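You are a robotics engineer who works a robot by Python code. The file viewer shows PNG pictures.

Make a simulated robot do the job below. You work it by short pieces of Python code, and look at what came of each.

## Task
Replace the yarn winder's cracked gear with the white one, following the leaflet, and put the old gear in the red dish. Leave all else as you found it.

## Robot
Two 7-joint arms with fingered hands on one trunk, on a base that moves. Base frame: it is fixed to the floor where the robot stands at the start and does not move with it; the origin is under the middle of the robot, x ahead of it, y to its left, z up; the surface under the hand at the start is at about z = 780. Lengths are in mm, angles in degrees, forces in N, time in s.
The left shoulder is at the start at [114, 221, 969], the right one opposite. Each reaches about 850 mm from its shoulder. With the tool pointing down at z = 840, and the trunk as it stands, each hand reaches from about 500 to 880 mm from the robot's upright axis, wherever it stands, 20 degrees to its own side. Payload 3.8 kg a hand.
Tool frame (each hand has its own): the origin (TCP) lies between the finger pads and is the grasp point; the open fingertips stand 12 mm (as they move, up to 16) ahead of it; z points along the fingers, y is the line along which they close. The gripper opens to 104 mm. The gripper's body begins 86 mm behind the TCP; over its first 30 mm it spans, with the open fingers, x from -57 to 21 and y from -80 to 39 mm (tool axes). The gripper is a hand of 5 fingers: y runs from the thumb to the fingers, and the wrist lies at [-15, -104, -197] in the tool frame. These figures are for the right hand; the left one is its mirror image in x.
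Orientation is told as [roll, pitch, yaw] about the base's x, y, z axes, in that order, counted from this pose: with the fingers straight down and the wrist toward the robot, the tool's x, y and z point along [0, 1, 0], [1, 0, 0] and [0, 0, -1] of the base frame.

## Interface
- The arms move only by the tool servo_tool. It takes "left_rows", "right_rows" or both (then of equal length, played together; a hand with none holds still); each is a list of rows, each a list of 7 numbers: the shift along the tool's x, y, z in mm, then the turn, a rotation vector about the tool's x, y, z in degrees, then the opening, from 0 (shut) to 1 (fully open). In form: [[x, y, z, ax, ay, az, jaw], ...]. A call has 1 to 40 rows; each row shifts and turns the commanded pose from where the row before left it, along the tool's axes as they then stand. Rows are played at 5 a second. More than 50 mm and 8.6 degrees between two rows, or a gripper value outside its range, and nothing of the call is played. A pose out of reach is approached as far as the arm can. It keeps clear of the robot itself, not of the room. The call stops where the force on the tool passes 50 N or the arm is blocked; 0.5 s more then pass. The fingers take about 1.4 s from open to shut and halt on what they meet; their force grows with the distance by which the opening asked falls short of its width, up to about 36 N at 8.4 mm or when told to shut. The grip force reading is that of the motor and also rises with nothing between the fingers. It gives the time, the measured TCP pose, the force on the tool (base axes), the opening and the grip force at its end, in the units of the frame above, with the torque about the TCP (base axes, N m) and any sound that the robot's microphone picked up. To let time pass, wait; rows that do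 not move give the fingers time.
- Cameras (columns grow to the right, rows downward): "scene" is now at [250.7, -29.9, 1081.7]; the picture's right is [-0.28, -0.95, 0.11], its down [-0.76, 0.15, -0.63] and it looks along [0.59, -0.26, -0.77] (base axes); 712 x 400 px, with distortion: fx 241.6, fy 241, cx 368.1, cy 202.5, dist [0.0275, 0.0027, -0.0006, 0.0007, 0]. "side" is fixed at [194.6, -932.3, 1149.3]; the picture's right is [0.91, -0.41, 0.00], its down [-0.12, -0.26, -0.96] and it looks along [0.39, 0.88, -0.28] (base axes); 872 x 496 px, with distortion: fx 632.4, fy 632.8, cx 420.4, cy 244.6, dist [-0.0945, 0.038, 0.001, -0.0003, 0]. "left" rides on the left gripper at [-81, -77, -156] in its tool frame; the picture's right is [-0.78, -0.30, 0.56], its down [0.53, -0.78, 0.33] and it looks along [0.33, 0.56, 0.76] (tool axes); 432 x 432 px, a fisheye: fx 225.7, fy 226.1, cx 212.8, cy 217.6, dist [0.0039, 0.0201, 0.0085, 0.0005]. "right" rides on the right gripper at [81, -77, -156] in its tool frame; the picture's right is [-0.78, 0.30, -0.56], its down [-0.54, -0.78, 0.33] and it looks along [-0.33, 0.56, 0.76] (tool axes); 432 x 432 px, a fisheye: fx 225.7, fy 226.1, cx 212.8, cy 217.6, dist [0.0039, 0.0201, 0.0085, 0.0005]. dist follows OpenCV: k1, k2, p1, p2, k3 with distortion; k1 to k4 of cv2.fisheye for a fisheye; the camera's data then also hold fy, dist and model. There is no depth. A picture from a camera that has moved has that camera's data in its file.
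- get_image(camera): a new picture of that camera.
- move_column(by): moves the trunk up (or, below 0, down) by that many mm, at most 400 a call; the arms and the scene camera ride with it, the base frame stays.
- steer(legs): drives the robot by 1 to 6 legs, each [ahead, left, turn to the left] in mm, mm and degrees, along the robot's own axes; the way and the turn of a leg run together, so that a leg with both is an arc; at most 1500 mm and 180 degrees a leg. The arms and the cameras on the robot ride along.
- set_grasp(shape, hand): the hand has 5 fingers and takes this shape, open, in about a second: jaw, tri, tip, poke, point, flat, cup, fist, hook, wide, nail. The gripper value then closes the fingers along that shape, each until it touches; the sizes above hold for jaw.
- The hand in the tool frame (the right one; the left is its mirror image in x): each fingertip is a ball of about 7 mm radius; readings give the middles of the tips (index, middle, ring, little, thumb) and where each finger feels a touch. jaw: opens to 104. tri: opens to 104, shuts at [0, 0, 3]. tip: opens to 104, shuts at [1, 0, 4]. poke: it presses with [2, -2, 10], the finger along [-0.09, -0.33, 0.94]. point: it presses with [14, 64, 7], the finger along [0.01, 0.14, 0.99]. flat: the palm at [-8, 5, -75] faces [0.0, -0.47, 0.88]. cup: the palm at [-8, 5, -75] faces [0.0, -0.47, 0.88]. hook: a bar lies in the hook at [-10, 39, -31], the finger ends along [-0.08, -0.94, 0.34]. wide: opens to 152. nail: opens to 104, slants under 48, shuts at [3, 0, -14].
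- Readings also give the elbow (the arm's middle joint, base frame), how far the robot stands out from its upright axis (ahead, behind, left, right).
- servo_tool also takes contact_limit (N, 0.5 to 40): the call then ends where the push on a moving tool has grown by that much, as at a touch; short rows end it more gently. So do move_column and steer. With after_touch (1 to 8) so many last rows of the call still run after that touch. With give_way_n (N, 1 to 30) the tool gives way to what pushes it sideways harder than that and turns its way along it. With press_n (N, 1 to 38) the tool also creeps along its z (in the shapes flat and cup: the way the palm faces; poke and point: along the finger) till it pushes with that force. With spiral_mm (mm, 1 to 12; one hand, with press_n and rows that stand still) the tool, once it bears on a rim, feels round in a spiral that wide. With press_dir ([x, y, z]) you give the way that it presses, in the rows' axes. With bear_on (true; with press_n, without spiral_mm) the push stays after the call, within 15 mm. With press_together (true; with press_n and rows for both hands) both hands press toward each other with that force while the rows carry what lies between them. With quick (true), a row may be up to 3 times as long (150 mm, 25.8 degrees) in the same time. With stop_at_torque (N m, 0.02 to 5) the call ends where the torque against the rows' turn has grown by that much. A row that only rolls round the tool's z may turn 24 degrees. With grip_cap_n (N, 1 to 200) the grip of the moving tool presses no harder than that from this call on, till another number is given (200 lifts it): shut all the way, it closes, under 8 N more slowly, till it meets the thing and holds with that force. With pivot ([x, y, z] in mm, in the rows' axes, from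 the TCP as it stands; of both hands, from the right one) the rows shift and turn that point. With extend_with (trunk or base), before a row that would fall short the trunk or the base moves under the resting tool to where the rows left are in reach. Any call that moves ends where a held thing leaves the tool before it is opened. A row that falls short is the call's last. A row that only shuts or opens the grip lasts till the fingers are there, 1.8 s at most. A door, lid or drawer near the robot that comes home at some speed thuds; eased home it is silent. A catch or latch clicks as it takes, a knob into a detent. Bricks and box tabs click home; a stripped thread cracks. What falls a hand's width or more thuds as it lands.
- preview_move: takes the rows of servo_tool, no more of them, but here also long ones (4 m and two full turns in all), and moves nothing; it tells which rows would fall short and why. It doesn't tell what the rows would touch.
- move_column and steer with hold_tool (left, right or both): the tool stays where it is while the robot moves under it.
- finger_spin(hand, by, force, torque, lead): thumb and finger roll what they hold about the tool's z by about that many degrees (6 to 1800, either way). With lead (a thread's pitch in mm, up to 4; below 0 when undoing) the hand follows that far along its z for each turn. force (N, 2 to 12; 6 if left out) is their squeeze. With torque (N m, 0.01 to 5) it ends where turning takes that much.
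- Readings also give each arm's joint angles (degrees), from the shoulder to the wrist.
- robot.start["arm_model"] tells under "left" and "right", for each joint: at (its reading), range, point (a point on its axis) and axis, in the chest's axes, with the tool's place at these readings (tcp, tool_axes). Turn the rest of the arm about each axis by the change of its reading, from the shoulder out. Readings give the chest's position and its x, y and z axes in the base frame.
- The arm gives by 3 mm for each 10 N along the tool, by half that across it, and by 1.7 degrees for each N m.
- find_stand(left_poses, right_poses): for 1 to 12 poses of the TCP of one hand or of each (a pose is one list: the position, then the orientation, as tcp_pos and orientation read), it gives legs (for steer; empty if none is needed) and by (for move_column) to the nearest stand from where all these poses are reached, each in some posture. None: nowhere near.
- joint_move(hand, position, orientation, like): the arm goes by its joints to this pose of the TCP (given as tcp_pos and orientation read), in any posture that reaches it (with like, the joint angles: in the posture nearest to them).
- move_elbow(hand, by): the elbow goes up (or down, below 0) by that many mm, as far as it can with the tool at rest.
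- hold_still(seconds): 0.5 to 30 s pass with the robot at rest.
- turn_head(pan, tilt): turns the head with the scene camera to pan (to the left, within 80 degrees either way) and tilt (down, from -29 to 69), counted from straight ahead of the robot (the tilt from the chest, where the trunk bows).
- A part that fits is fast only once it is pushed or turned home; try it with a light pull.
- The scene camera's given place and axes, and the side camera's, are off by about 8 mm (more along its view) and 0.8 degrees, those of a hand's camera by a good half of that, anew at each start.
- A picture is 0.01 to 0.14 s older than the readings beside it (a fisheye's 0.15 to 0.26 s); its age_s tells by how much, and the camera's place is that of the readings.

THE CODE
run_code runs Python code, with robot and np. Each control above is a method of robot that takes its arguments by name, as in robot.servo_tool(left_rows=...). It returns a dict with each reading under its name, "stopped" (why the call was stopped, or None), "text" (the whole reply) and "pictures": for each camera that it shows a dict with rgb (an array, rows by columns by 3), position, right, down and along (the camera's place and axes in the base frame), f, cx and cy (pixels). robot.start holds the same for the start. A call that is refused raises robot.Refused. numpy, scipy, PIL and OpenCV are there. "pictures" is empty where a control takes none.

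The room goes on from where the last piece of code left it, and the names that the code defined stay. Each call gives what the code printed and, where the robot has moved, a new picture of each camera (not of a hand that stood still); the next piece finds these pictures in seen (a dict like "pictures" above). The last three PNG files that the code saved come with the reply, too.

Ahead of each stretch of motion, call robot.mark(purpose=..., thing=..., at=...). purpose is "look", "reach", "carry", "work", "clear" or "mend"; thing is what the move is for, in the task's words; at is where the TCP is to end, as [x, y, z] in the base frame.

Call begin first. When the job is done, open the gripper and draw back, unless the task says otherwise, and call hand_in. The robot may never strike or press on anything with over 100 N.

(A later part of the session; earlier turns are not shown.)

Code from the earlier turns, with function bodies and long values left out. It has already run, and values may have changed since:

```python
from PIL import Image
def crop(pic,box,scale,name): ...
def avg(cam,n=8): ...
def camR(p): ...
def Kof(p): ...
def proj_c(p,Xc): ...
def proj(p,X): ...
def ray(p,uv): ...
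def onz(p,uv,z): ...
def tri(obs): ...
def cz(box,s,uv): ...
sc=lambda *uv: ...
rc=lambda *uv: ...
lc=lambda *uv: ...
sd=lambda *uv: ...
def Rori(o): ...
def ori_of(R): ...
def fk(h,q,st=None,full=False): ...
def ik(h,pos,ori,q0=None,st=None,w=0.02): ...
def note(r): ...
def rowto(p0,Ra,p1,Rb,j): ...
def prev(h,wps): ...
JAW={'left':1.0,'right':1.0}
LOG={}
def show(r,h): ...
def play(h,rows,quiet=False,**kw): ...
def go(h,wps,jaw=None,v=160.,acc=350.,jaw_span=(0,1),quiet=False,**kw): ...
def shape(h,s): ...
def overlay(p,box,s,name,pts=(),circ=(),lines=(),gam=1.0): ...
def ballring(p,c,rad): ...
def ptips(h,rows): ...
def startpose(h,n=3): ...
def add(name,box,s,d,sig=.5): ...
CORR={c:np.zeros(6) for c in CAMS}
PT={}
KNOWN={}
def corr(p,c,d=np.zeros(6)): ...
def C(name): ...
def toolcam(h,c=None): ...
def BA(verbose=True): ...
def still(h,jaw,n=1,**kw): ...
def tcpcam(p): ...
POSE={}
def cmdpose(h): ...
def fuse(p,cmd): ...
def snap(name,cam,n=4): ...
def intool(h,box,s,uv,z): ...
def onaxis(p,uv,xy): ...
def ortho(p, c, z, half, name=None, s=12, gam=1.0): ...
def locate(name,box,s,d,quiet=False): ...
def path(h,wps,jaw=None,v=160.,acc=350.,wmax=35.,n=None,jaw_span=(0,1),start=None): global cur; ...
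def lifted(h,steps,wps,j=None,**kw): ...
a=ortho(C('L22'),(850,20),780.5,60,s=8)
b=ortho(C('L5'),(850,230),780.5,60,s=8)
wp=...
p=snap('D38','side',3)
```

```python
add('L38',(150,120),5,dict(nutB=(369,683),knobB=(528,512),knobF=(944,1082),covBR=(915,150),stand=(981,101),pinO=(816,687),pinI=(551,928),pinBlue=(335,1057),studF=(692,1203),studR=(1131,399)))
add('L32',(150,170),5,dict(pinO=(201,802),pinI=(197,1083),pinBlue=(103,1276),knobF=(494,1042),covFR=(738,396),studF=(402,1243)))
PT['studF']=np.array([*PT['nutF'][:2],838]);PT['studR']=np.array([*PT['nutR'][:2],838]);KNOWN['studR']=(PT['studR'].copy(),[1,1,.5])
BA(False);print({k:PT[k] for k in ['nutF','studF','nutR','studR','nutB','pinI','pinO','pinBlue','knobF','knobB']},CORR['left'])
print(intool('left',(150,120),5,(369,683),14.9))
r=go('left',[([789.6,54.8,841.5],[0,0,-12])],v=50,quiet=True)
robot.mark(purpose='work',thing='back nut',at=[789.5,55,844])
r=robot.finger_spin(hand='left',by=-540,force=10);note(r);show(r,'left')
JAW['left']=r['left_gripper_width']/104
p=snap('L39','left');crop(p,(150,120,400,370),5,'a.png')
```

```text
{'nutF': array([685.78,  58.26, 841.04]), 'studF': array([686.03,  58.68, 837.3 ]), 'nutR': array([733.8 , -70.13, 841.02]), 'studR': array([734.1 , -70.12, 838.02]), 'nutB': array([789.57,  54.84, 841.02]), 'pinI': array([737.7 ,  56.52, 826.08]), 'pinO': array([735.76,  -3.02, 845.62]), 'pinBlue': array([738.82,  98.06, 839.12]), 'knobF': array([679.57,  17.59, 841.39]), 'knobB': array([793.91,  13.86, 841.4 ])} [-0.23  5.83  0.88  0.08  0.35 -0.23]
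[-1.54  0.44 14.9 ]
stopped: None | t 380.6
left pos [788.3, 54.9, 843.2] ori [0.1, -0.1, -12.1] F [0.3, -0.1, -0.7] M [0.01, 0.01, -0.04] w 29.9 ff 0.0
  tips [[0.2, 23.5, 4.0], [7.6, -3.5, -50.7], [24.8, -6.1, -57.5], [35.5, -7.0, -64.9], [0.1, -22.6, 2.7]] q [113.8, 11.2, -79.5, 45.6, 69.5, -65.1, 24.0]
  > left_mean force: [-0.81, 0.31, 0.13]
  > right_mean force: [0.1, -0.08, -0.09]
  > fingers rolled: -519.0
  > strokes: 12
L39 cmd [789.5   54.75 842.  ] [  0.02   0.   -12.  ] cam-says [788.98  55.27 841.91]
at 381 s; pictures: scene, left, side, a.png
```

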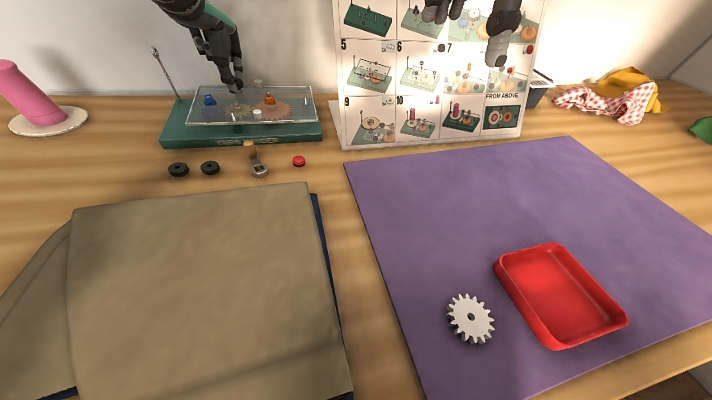

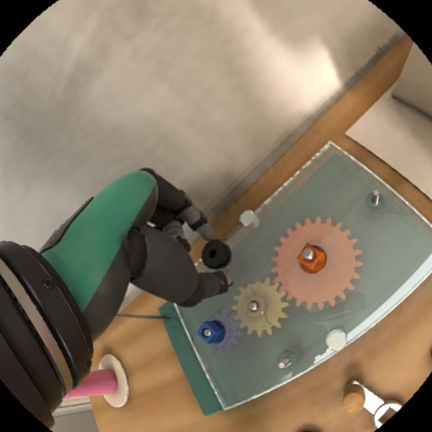

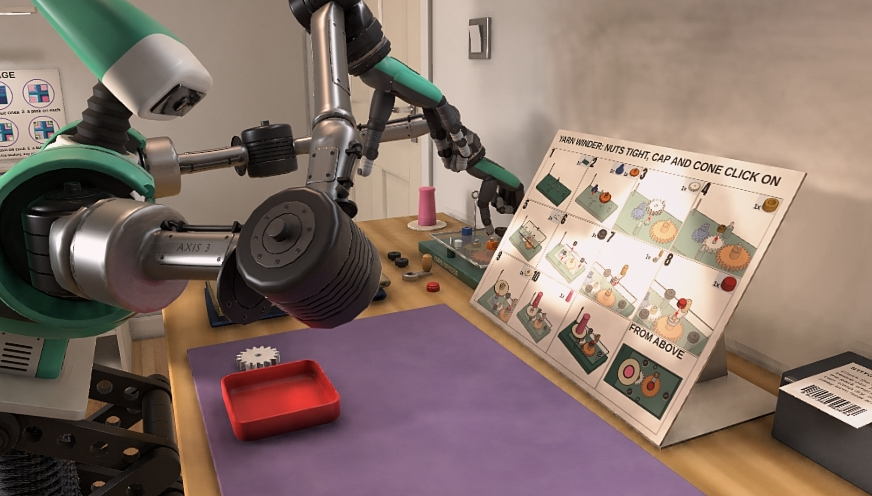

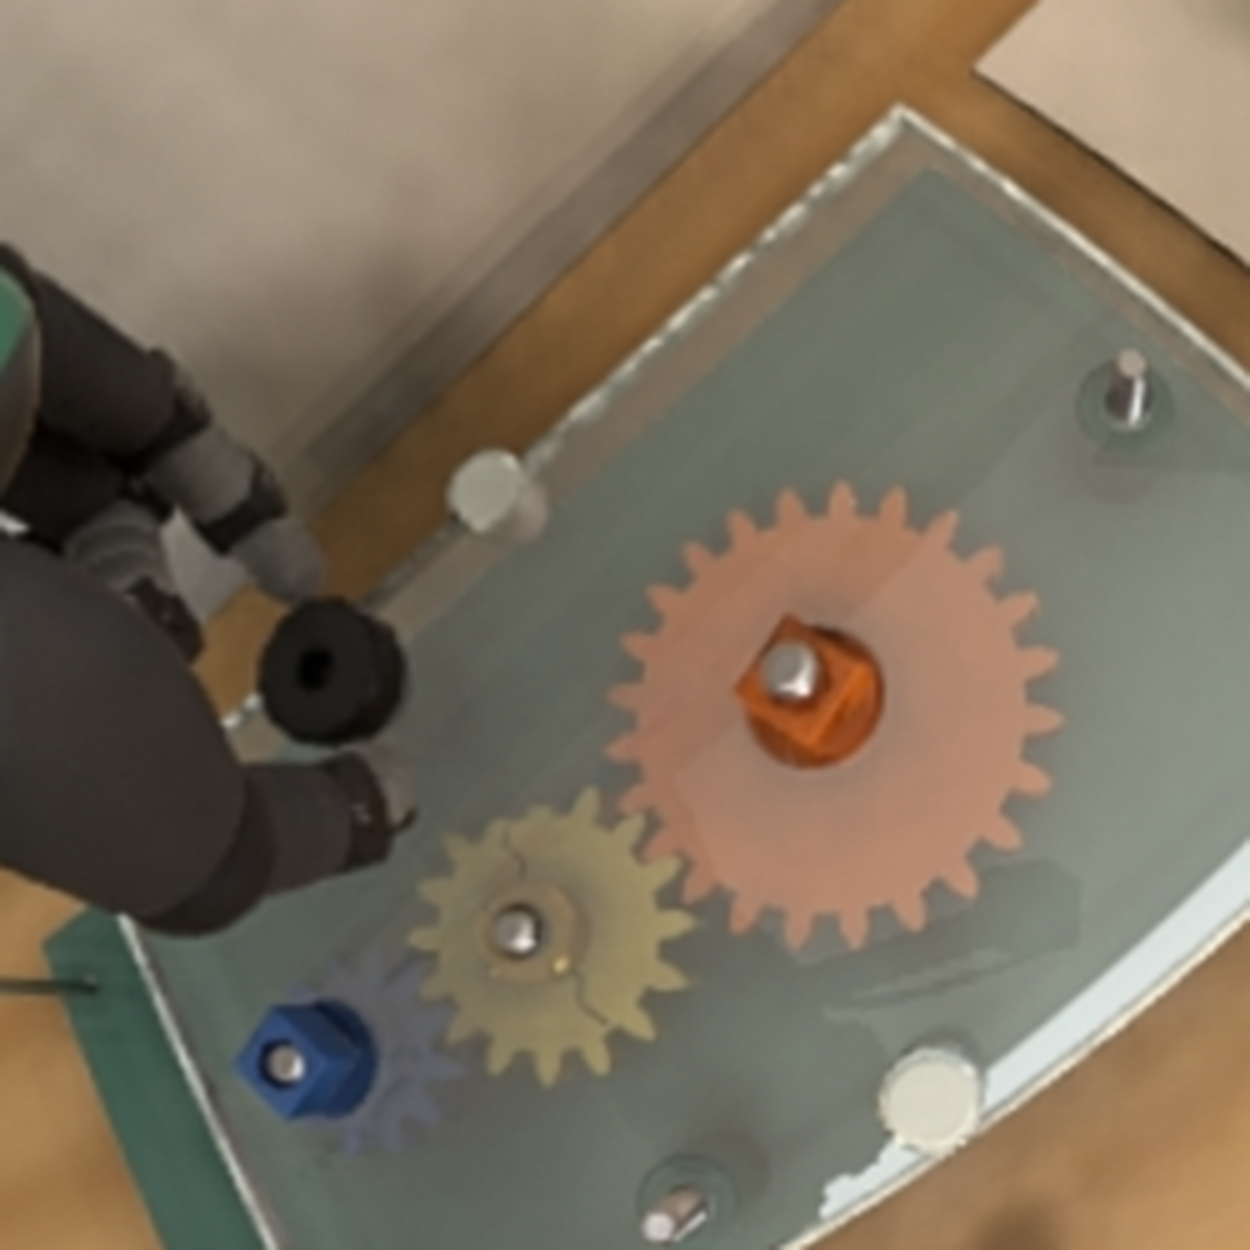

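```python
locate('L39',(150,120),5,dict(knobB=(487,491),knobF=(929,1100),covBR=(900,109),pinO=(791,670),pinI=(517,930),pinBlue=(286,1064),studF=(658,1226),studR=(1132,363)))
X=onaxis(C('L39'),cz((150,120),5,(314,669)),PT['nutB'][:2]);print('nut top',X)
if X[2]>841.7:
    r=go('left',[([789.8,54.6,843],[0,0,-12])],quiet=True)
    r=robot.finger_spin(hand='left',by=-540,force=6);note(r);show(r,'left')
    r=robot.finger_spin(hand='left',by=-180,force=6);note(r);show(r,'left')
    JAW['left']=r['left_gripper_width']/104
    p=snap('L40','left');crop(p,(150,120,400,370),5,'a.png')
```

```text
L39 shift [-0.02  0.34  0.62  0.03 -0.04  0.01] res px [-0.1 -0.7  0.3  0.1 -0.2 -0.1 -0.   0.4 -0.3  0.1 -0.  -0.1  0.2 -0.1 -0.1  0.2]
  true TCP [789.14  55.34 842.99] [  0.1   -0.08 -12.09]  minus cmd [-0.36  0.59  0.99]
nut top [789.37  55.17 843.92]
stopped: None | t 407.5
left pos [788.1, 54.7, 843.7] ori [0.1, -0.1, -12.1] F [1.4, 0.0, 0.1] M [0.03, 0.01, 0.01] w 31.8 ff 0.2
  tips [[-5.3, 21.9, 4.0], [7.5, -2.7, -51.2], [24.6, -6.9, -59.0], [37.1, -7.0, -65.0], [4.3, -21.9, 3.0]] q [113.9, 11.2, -79.5, 45.7, 69.5, -65.2, 24.1]
  > left_mean force: [0.09, 0.12, 0.08]
  > right_mean force: [0.02, 0.07, 0.0]
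  > fingers rolled: -538.0
  > strokes: 12
stopped: None | t 420.6
left pos [788.1, 54.7, 843.7] ori [0.1, -0.1, -12.1] F [-0.2, -0.3, -0.1] M [0.0, 0.03, -0.01] w 28.6 ff 0.1
  tips [[-7.3, 21.0, 3.6], [8.6, -3.0, -51.1], [24.6, -6.9, -59.0], [37.1, -7.0, -65.0], [7.1, -20.1, 3.2]] q [113.8, 11.2, -79.5, 45.7, 69.5, -65.2, 24.1]
  > left_mean force: [-0.28, 0.15, 0.12]
  > right_mean force: [0.05, -0.13, 0.0]
  > fingers rolled: -184.0
  > strokes: 5
L40 cmd [789.9   54.55 843.  ] [ -0.01  -0.   -12.  ] cam-says [788.76  55.09 842.41]
at 421 s; pictures: scene, side, a.png
```

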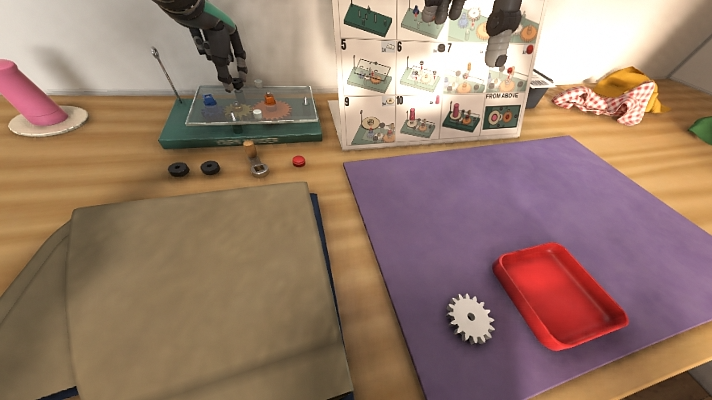

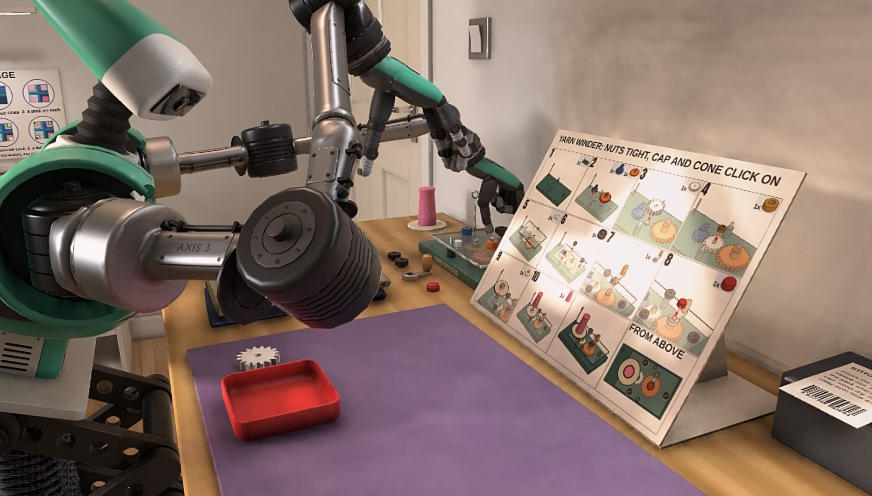

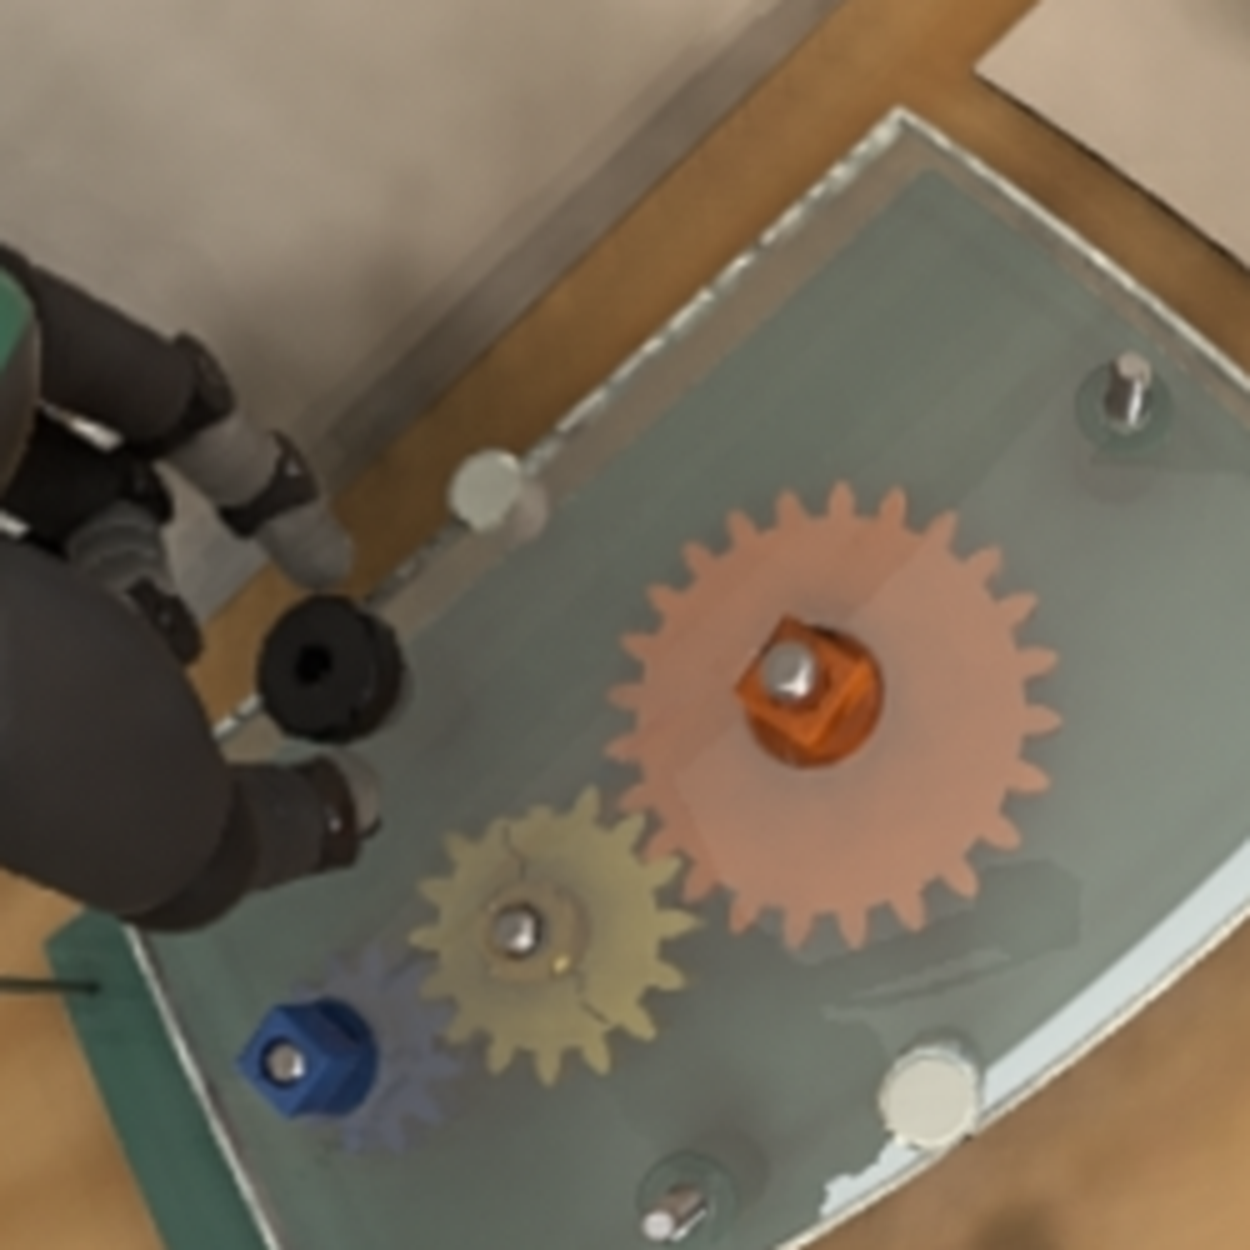

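```python
r=play('left',[[0,0,0,0,0,0,0.0]]*3,grip_cap_n=8)
robot.mark(purpose='carry',thing='back nut',at=[605,190,794])
r=play('left',[[0,0,-1.5,0,0,0,0]]*2+[[0,0,-3,0,0,0,0]]*4,contact_limit=4)
p=snap('L41','left');crop(p,(150,170,330,350),6,'a.png')
p=snap('S41','scene',6);crop(p,(190,50,330,130),8,'b.png')
```

```text
stopped: None | t 422.3
left pos [788.1, 54.7, 843.7] ori [0.1, -0.1, -12.1] F [-0.4, 1.3, -0.3] M [-0.03, -0.03, 0.0] w 20.3 ff 8.4
  tips [[-1.0, 17.2, 3.8], [7.9, -3.8, -56.3], [25.3, -6.8, -63.9], [36.3, -7.5, -69.4], [0.7, -17.3, 3.3]] q [113.8, 11.2, -79.5, 45.7, 69.5, -65.2, 24.1]
  > left_mean force: [-0.09, 0.21, 0.23]
  > left_touch: [[0.1, 14.3, 3.9], -, -, -, [-1.4, -11.6, 3.4]]
  > right_mean force: [-0.1, -0.07, 0.05]
  > left joints allow a turn about the tool's z of: [30.0, -40.0]
stopped: None | t 423.9
left pos [790.6, 54.1, 858.2] ori [0.1, -0.1, -12.1] F [0.2, 0.6, 0.8] M [0.01, 0.03, 0.02] w 20.1 ff 7.9
  tips [[-0.1, 17.6, 4.0], [8.0, -2.8, -58.6], [25.0, -5.9, -64.9], [37.2, -4.6, -71.1], [0.7, -17.3, 3.3]] q [115.1, 10.0, -78.6, 43.5, 69.9, -66.3, 22.7]
  > left_touch: [[0.8, 13.8, 3.8], -, -, -, [-1.5, -10.9, 3.3]]
  > left joints allow a turn about the tool's z of: [30.0, -40.0]
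L41 cmd [789.65  54.5  858.  ] [ -0.01  -0.   -12.  ] cam-says [789.27  54.35 856.91]
at 424 s; pictures: scene, left, side, a.png, b.png
```

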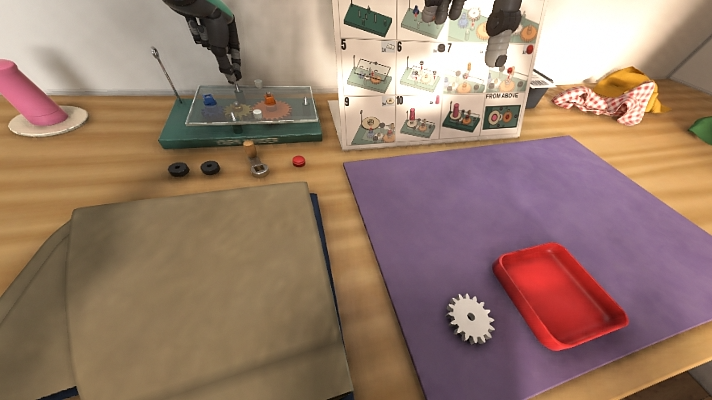

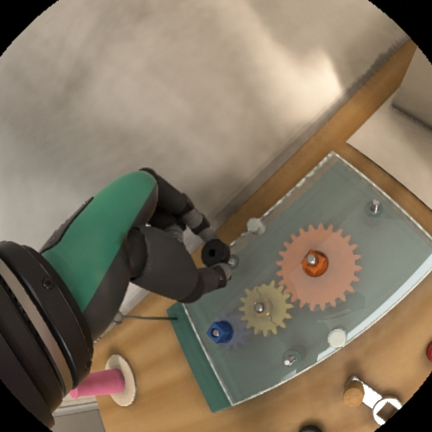

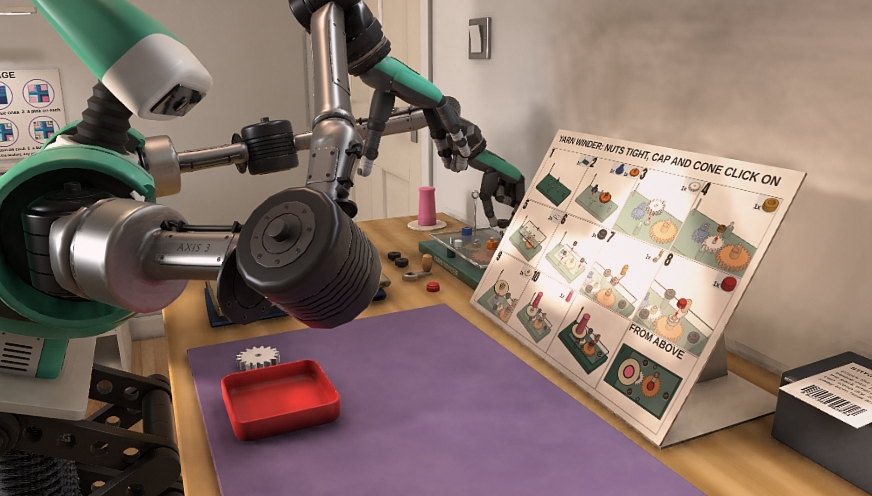

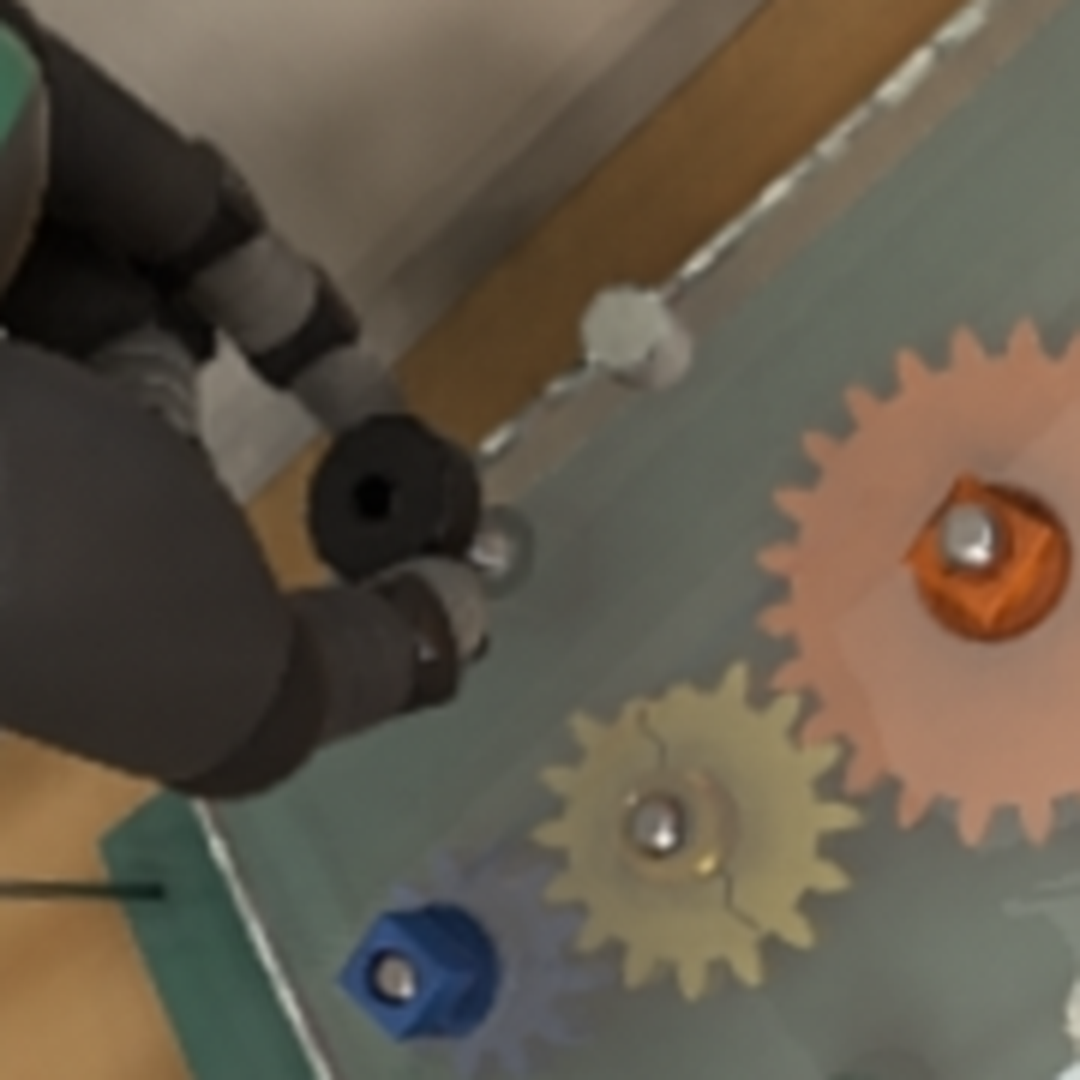

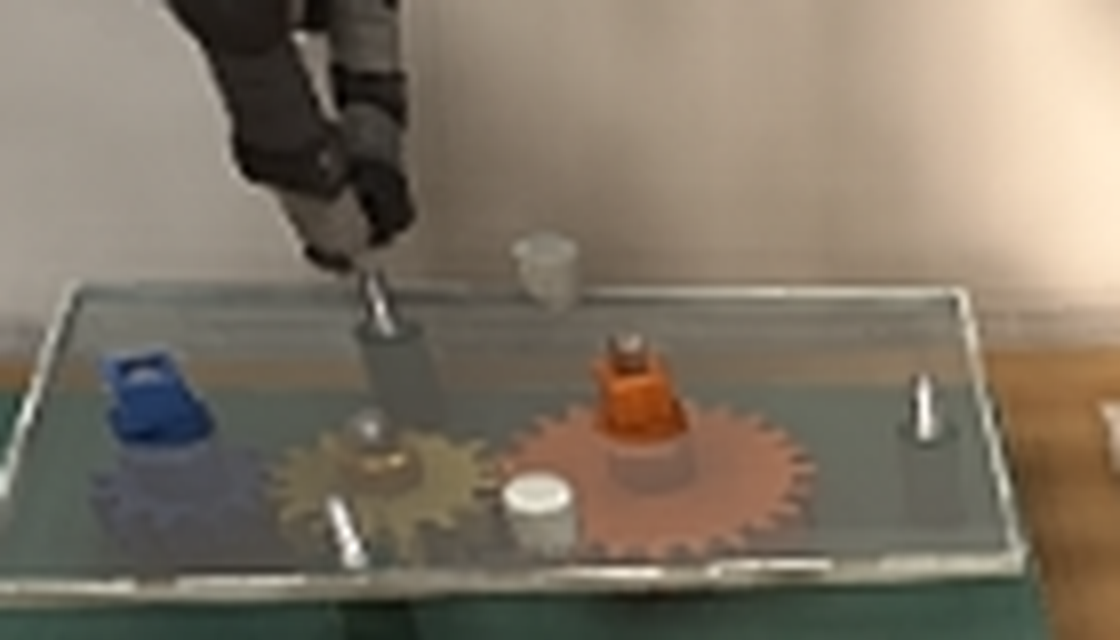

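```python
wp=[([780,57,870],[0,0,-13]),([700,115,875],[0,0,-19]),([625,175,858],[0,0,-24]),([606,189,825],[0,0,-25]),([605,190,800],[0,0,-25])]
r=go('left',wp,v=160,quiet=True)
r=play('left',[[0,0,2,0,0,0,0]]+[[0,0,1.2,0,0,0,0]]*7,contact_limit=1.5)
p=snap('L42','left');POSE['nutBpark']=p['cmd']
if r['stopped']:
    robot.mark(purpose='clear',thing='back nut',at=[605,190,825])
    r=still('left',0.34)
    p=snap('L43','left');crop(p,(170,140,330,300),7,'a.png')
```

```text
stopped: stopped in row 8 (left hand): the force on the tool changed by as much as was asked; the commanded pose now lies on the row's line, as far along as the tool got | t 428.7
left pos [603.9, 190.1, 792.7] ori [-0.3, 0.2, -24.9] F [1.0, 0.1, 1.9] M [-0.01, -0.02, 0.01] w 20.1 ff 8.7
  tips [[-0.1, 17.6, 4.0], [8.0, -2.8, -58.6], [25.3, -5.9, -65.9], [37.2, -4.6, -71.1], [0.7, -17.3, 3.3]] q [102.6, 62.3, -76.3, 109.9, 73.6, -62.8, 24.9]
  > left_touch: [[-0.2, 14.0, 3.1], -, -, -, [-0.6, -11.2, 2.9]]
  > left joints allow a turn about the tool's z of: [170.0, -160.0]
  > stopped in row 8 (left hand): the force on the tool changed by as much as was asked; the commanded pose now lies on the row's line, as far along as the tool got
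L42 cmd [605.25 190.05 792.  ] [ -0.01  -0.01 -25.01] cam-says [606.01 189.22 793.56]
stopped: None | t 430.2
left pos [604.0, 189.9, 792.2] ori [-0.2, 0.2, -25.0] F [-0.2, 0.7, -0.4] M [-0.02, -0.07, 0.0] w 38.2 ff 0.1
  tips [[0.0, 28.9, 4.3], [8.0, -4.8, -48.5], [25.3, -8.7, -56.9], [36.5, -8.2, -61.8], [-0.4, -24.6, 2.6]] q [102.6, 62.3, -76.4, 110.0, 73.6, -62.7, 24.9]
  > left_mean force: [0.11, 0.11, 0.75]
  > right_mean force: [0.09, 0.09, -0.14]
  > left joints allow a turn about the tool's z of: [170.0, -160.0]
L43 cmd [605.35 190.   792.  ] [ -0.01  -0.01 -25.02] cam-says [606.09 189.05 793.03]
at 430 s; pictures: scene, left, side, a.png
```

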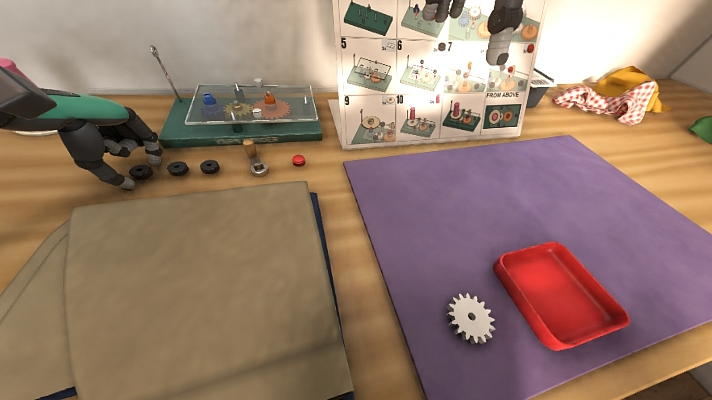

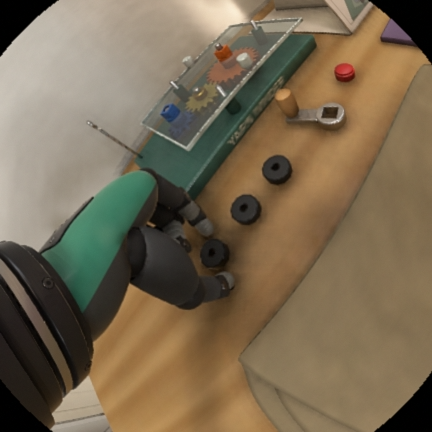

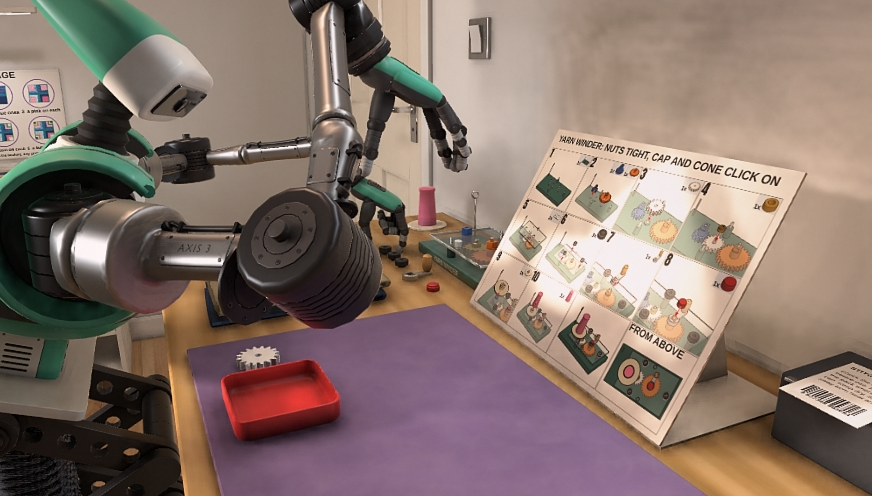

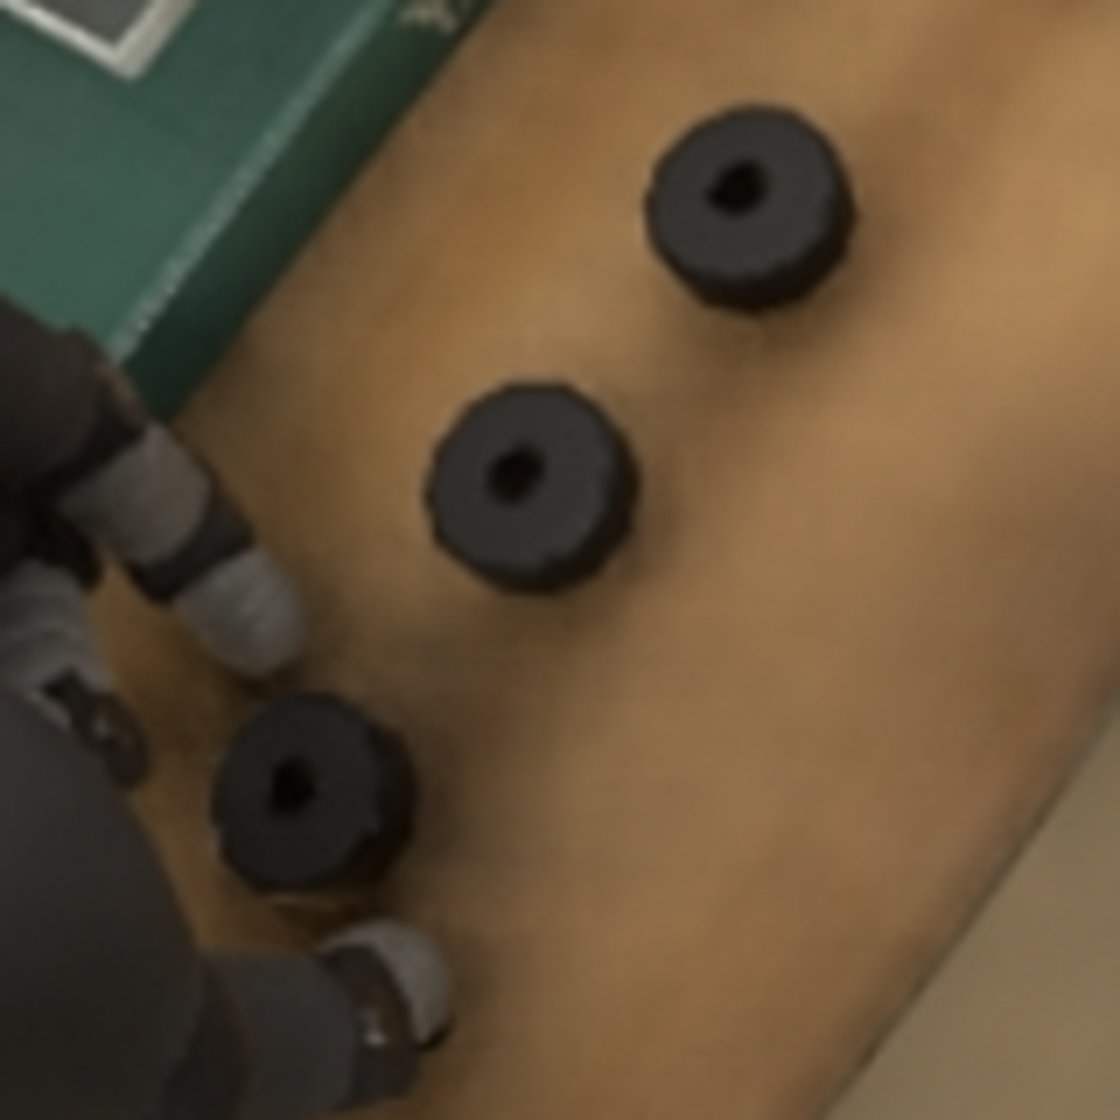

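```python
robot.mark(purpose='reach',thing='clear cover',at=[679.6,17.6,839])
wp=[([605,190,825],[0,0,-25]),([620,160,862],[0,0,-18]),([665,50,872],[0,0,-3]),([679.3,18,865],[0,0,2]),([679.6,17.6,856],[0,0,2])]
r=go('left',wp,jaw=0.26,v=150,jaw_span=(.3,.9))
p=snap('L44','left');crop(p,(150,120,400,370),5,'a.png')
```

```text
stopped: None | t 432.8
left pos [678.4, 17.6, 855.3] ori [-0.1, 0.3, 1.8] F [-0.4, -0.3, 0.8] M [0.02, 0.0, -0.01] w 27.7 ff 0.1
  tips [[0.1, 21.0, 3.6], [8.3, -3.7, -47.4], [25.0, -7.0, -55.2], [36.4, -8.2, -60.9], [0.1, -21.4, 2.4]] q [114.6, 21.2, -80.4, 82.5, 59.0, -83.7, 62.1]
  > left joints allow a turn about the tool's z of: [100.0, -80.0]
L44 cmd [679.7   17.95 856.  ] [-0.02 -0.01  1.98] cam-says [678.49  18.85 855.01]
at 433 s; pictures: scene, left, side, a.png
```

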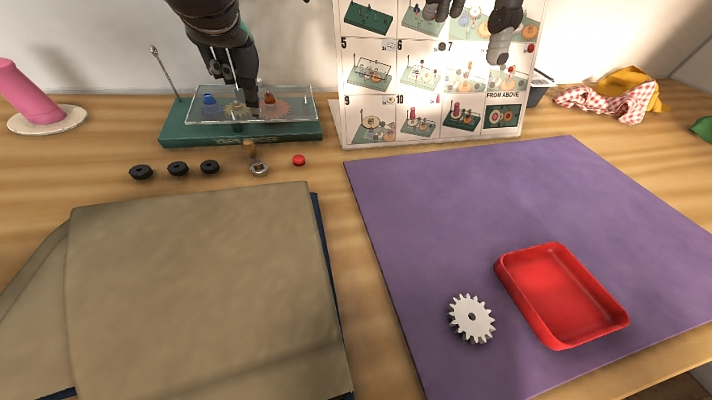

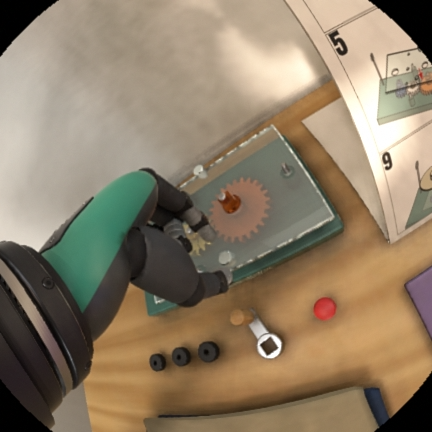

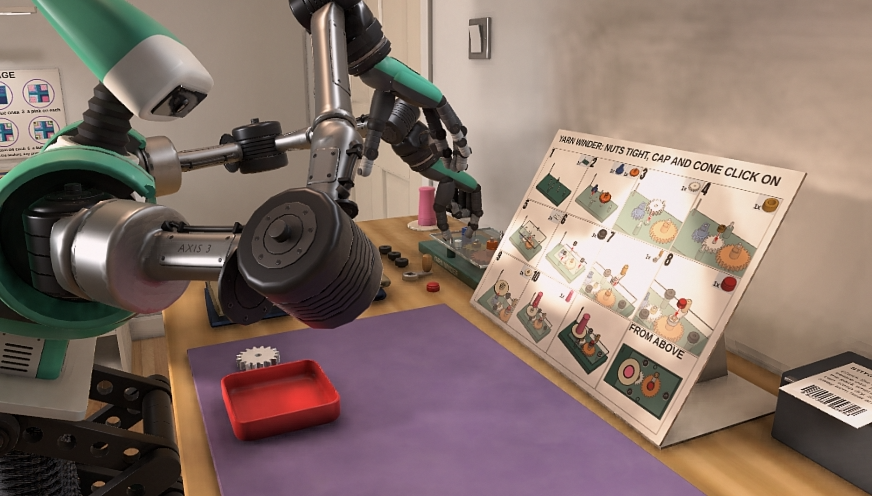

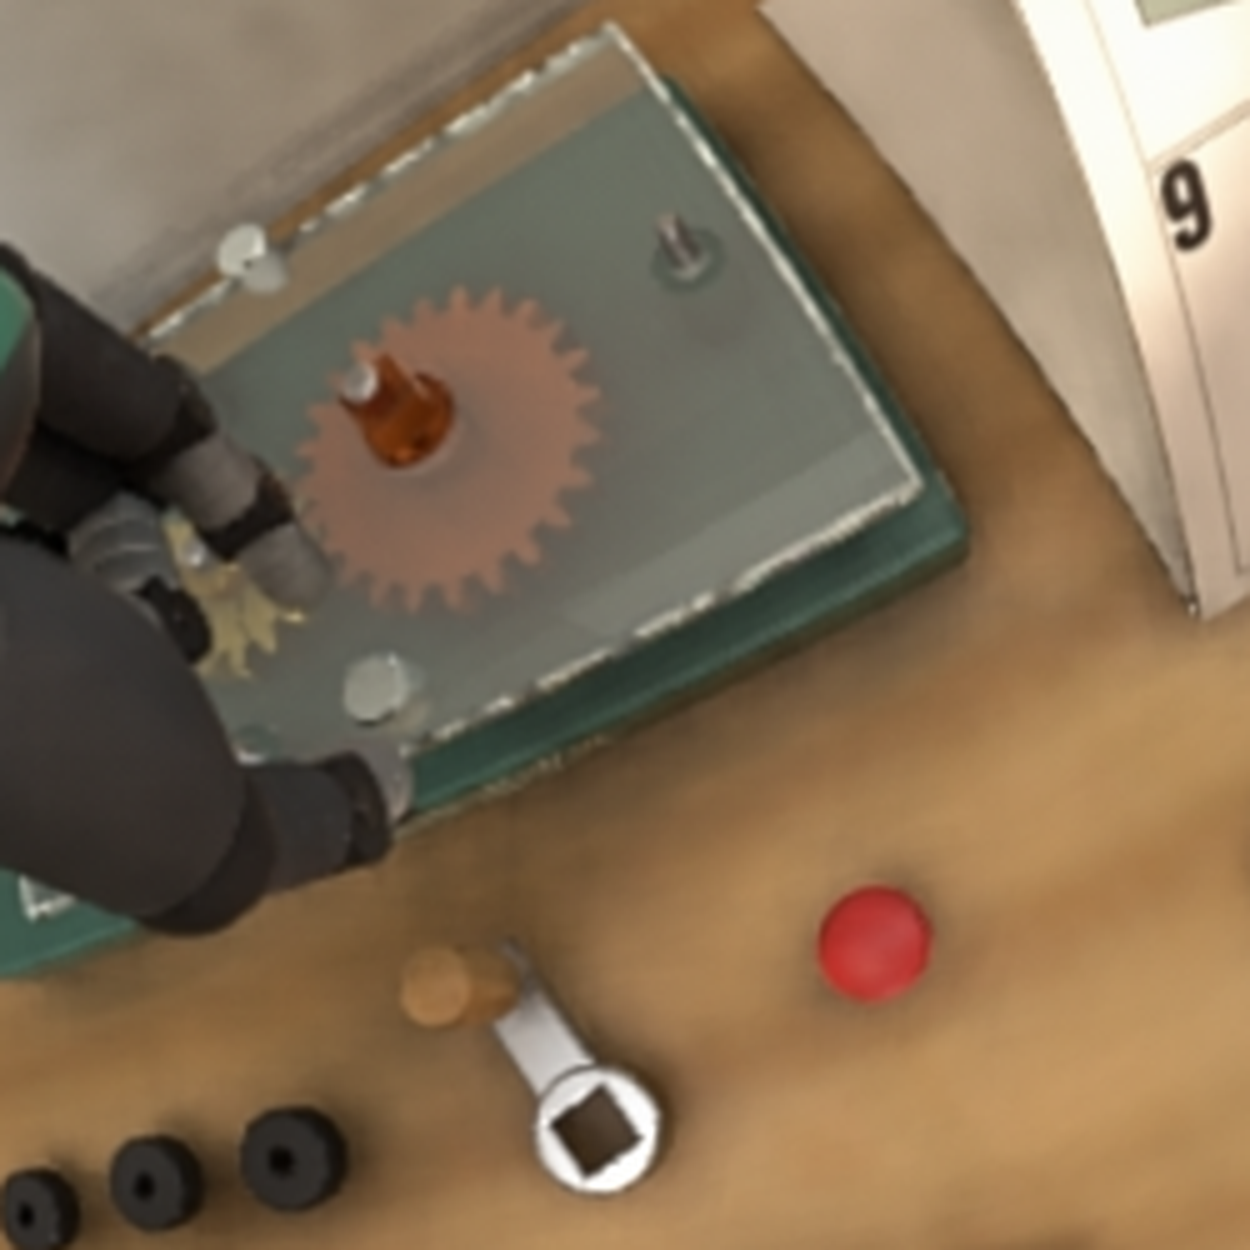

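```python
t,R=locate('L44',(150,120),5,dict(knobF=(374,688),knobB=(243,248),covBR=(610,28),covFR=(921,485),pinO=(360,381),studR=(668,219),stand=(760,6)))
k=intool('left',(150,120),5,(374,688),t[2]-841.4);print(k,t+R@k)
off=t-LOG['L44']['cmd'][0]
tgt=np.array([*(t+R@k)[:2],839.0])-off*np.array([.7,.7,.7]);print(tgt)
r=go('left',[(tgt,[0,0,2])],v=45,jaw=0.22)
p=snap('L45','left');crop(p,(170,200,270,300),10,'a.png')
```

```text
L44 shift [ 0.15  0.32  2.28  0.01 -0.13 -0.02] res px [-0.5  0.2 -0.7 -0.1  0.6 -1.   0.1 -0.3  0.1  0.6 -0.1  0.2  0.2 -0.1]
  true TCP [679.59  18.42 858.05] [-0.03  0.07  1.84]  minus cmd [-0.11  0.47  2.05]
[-1.34 -0.09 16.65] [679.52  17.07 841.4 ]
[679.6   16.74 837.57]
stopped: None | t 434.0
left pos [678.3, 18.3, 839.4] ori [-0.1, 0.2, 1.8] F [-0.7, 0.2, 1.8] M [-0.01, -0.04, -0.03] w 22.7 ff 0.0
  tips [[0.3, 16.7, 3.3], [8.3, -3.7, -47.4], [25.0, -7.0, -55.2], [35.6, -8.7, -62.0], [0.0, -19.9, 3.3]] q [112.9, 21.5, -81.1, 83.2, 57.4, -82.5, 63.1]
  > left_touch: [[-2.4, 18.5, 11.8], -, -, -, -]
  > left joints allow a turn about the tool's z of: [100.0, -80.0]
L45 cmd [679.7  16.6 837. ] [ 0.03 -0.    2.04] cam-says [678.47  16.92 839.57]
at 434 s; pictures: scene, left, side, a.png
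```

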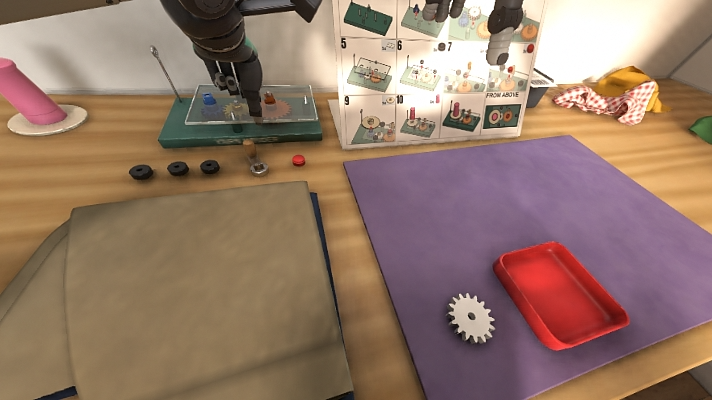

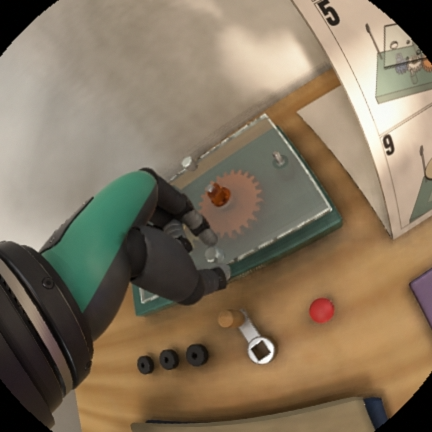

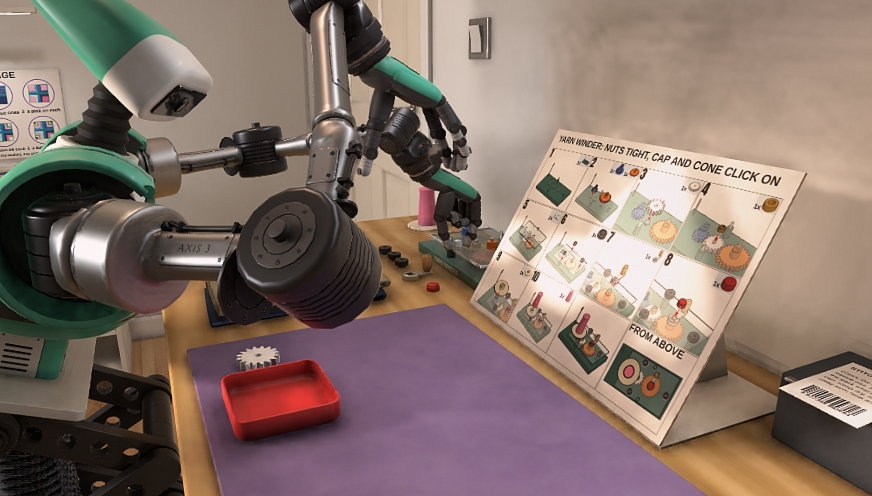

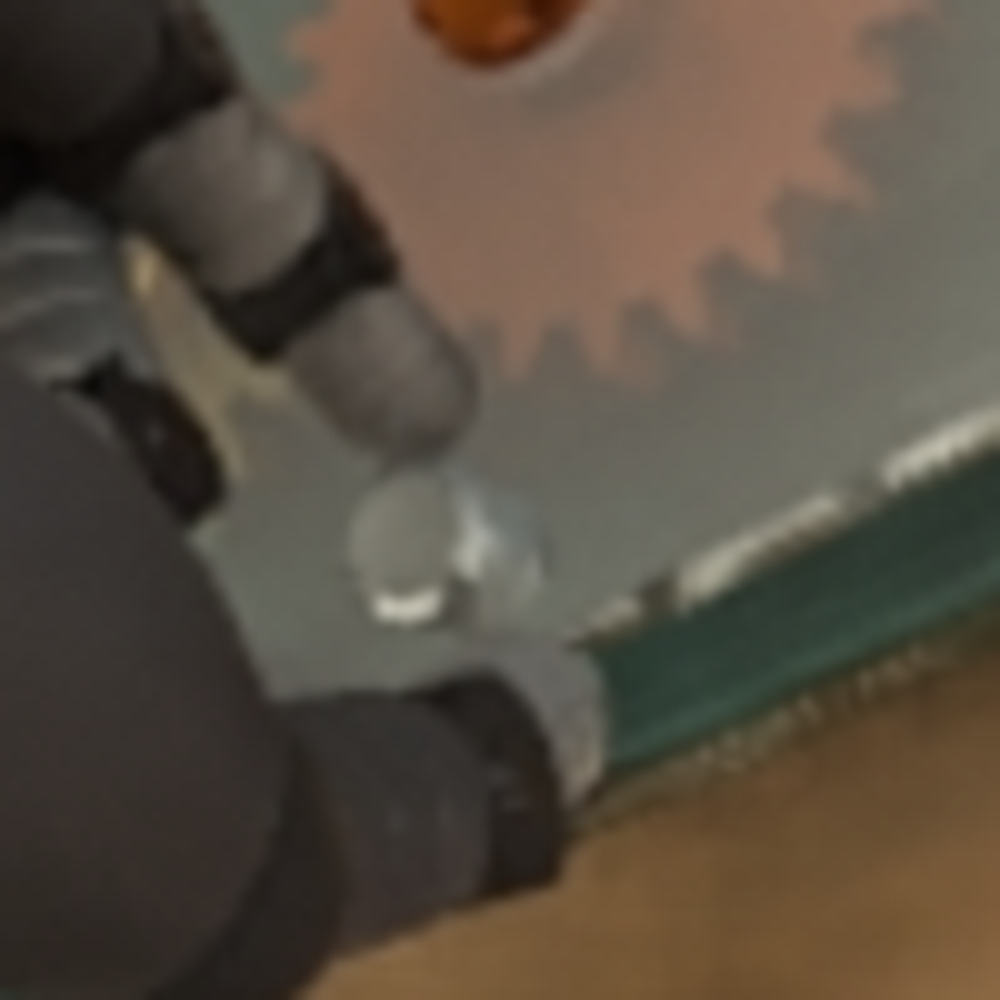

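```python
k=intool('left',(170,200),10,(414,546),-2.1);print(k)
r=play('left',[[float(k[0])*.8,0,-3.2,0,0,0,0.21],[0,0,0,0,0,0,0.0],[0,0,0,0,0,0,0.0]],grip_cap_n=34)
p=snap('L46','left');POSE['cover']=p['cmd'];crop(p,(170,200,270,300),10,'a.png');crop(p,(120,90,370,340),5,'b.png')
p=snap('S46','scene',6);p=snap('D46','side',6);crop(p,(410,190,520,280),10,'c.png')
```

```text
[ 0.79 -0.26 -2.1 ]
stopped: None | t 436.2
left pos [678.8, 18.4, 840.7] ori [-0.1, 0.1, 1.8] F [-0.6, 1.5, 0.2] M [-0.01, -0.05, 0.0] w 7.3 ff 34.1
  tips [[-0.8, 10.1, 3.1], [7.8, -3.5, -57.7], [25.1, -6.1, -63.4], [36.5, -6.6, -70.5], [0.1, -10.5, 2.3]] q [113.1, 21.6, -80.9, 83.2, 57.5, -82.6, 62.9]
  > left_mean force: [-0.45, 0.64, 0.06]
  > left_touch: [[-1.7, 8.0, 3.7], -, -, -, [-0.3, -5.5, 1.9]]
  > right_mean force: [-0.02, -0.07, 0.01]
  > left joints allow a turn about the tool's z of: [100.0, -80.0]
L46 cmd [679.6  17.2 841. ] [ 0.02 -0.    2.03] cam-says [678.98  18.15 840.33]
at 436 s; pictures: scene, left, side, a.png, b.png, c.png
```

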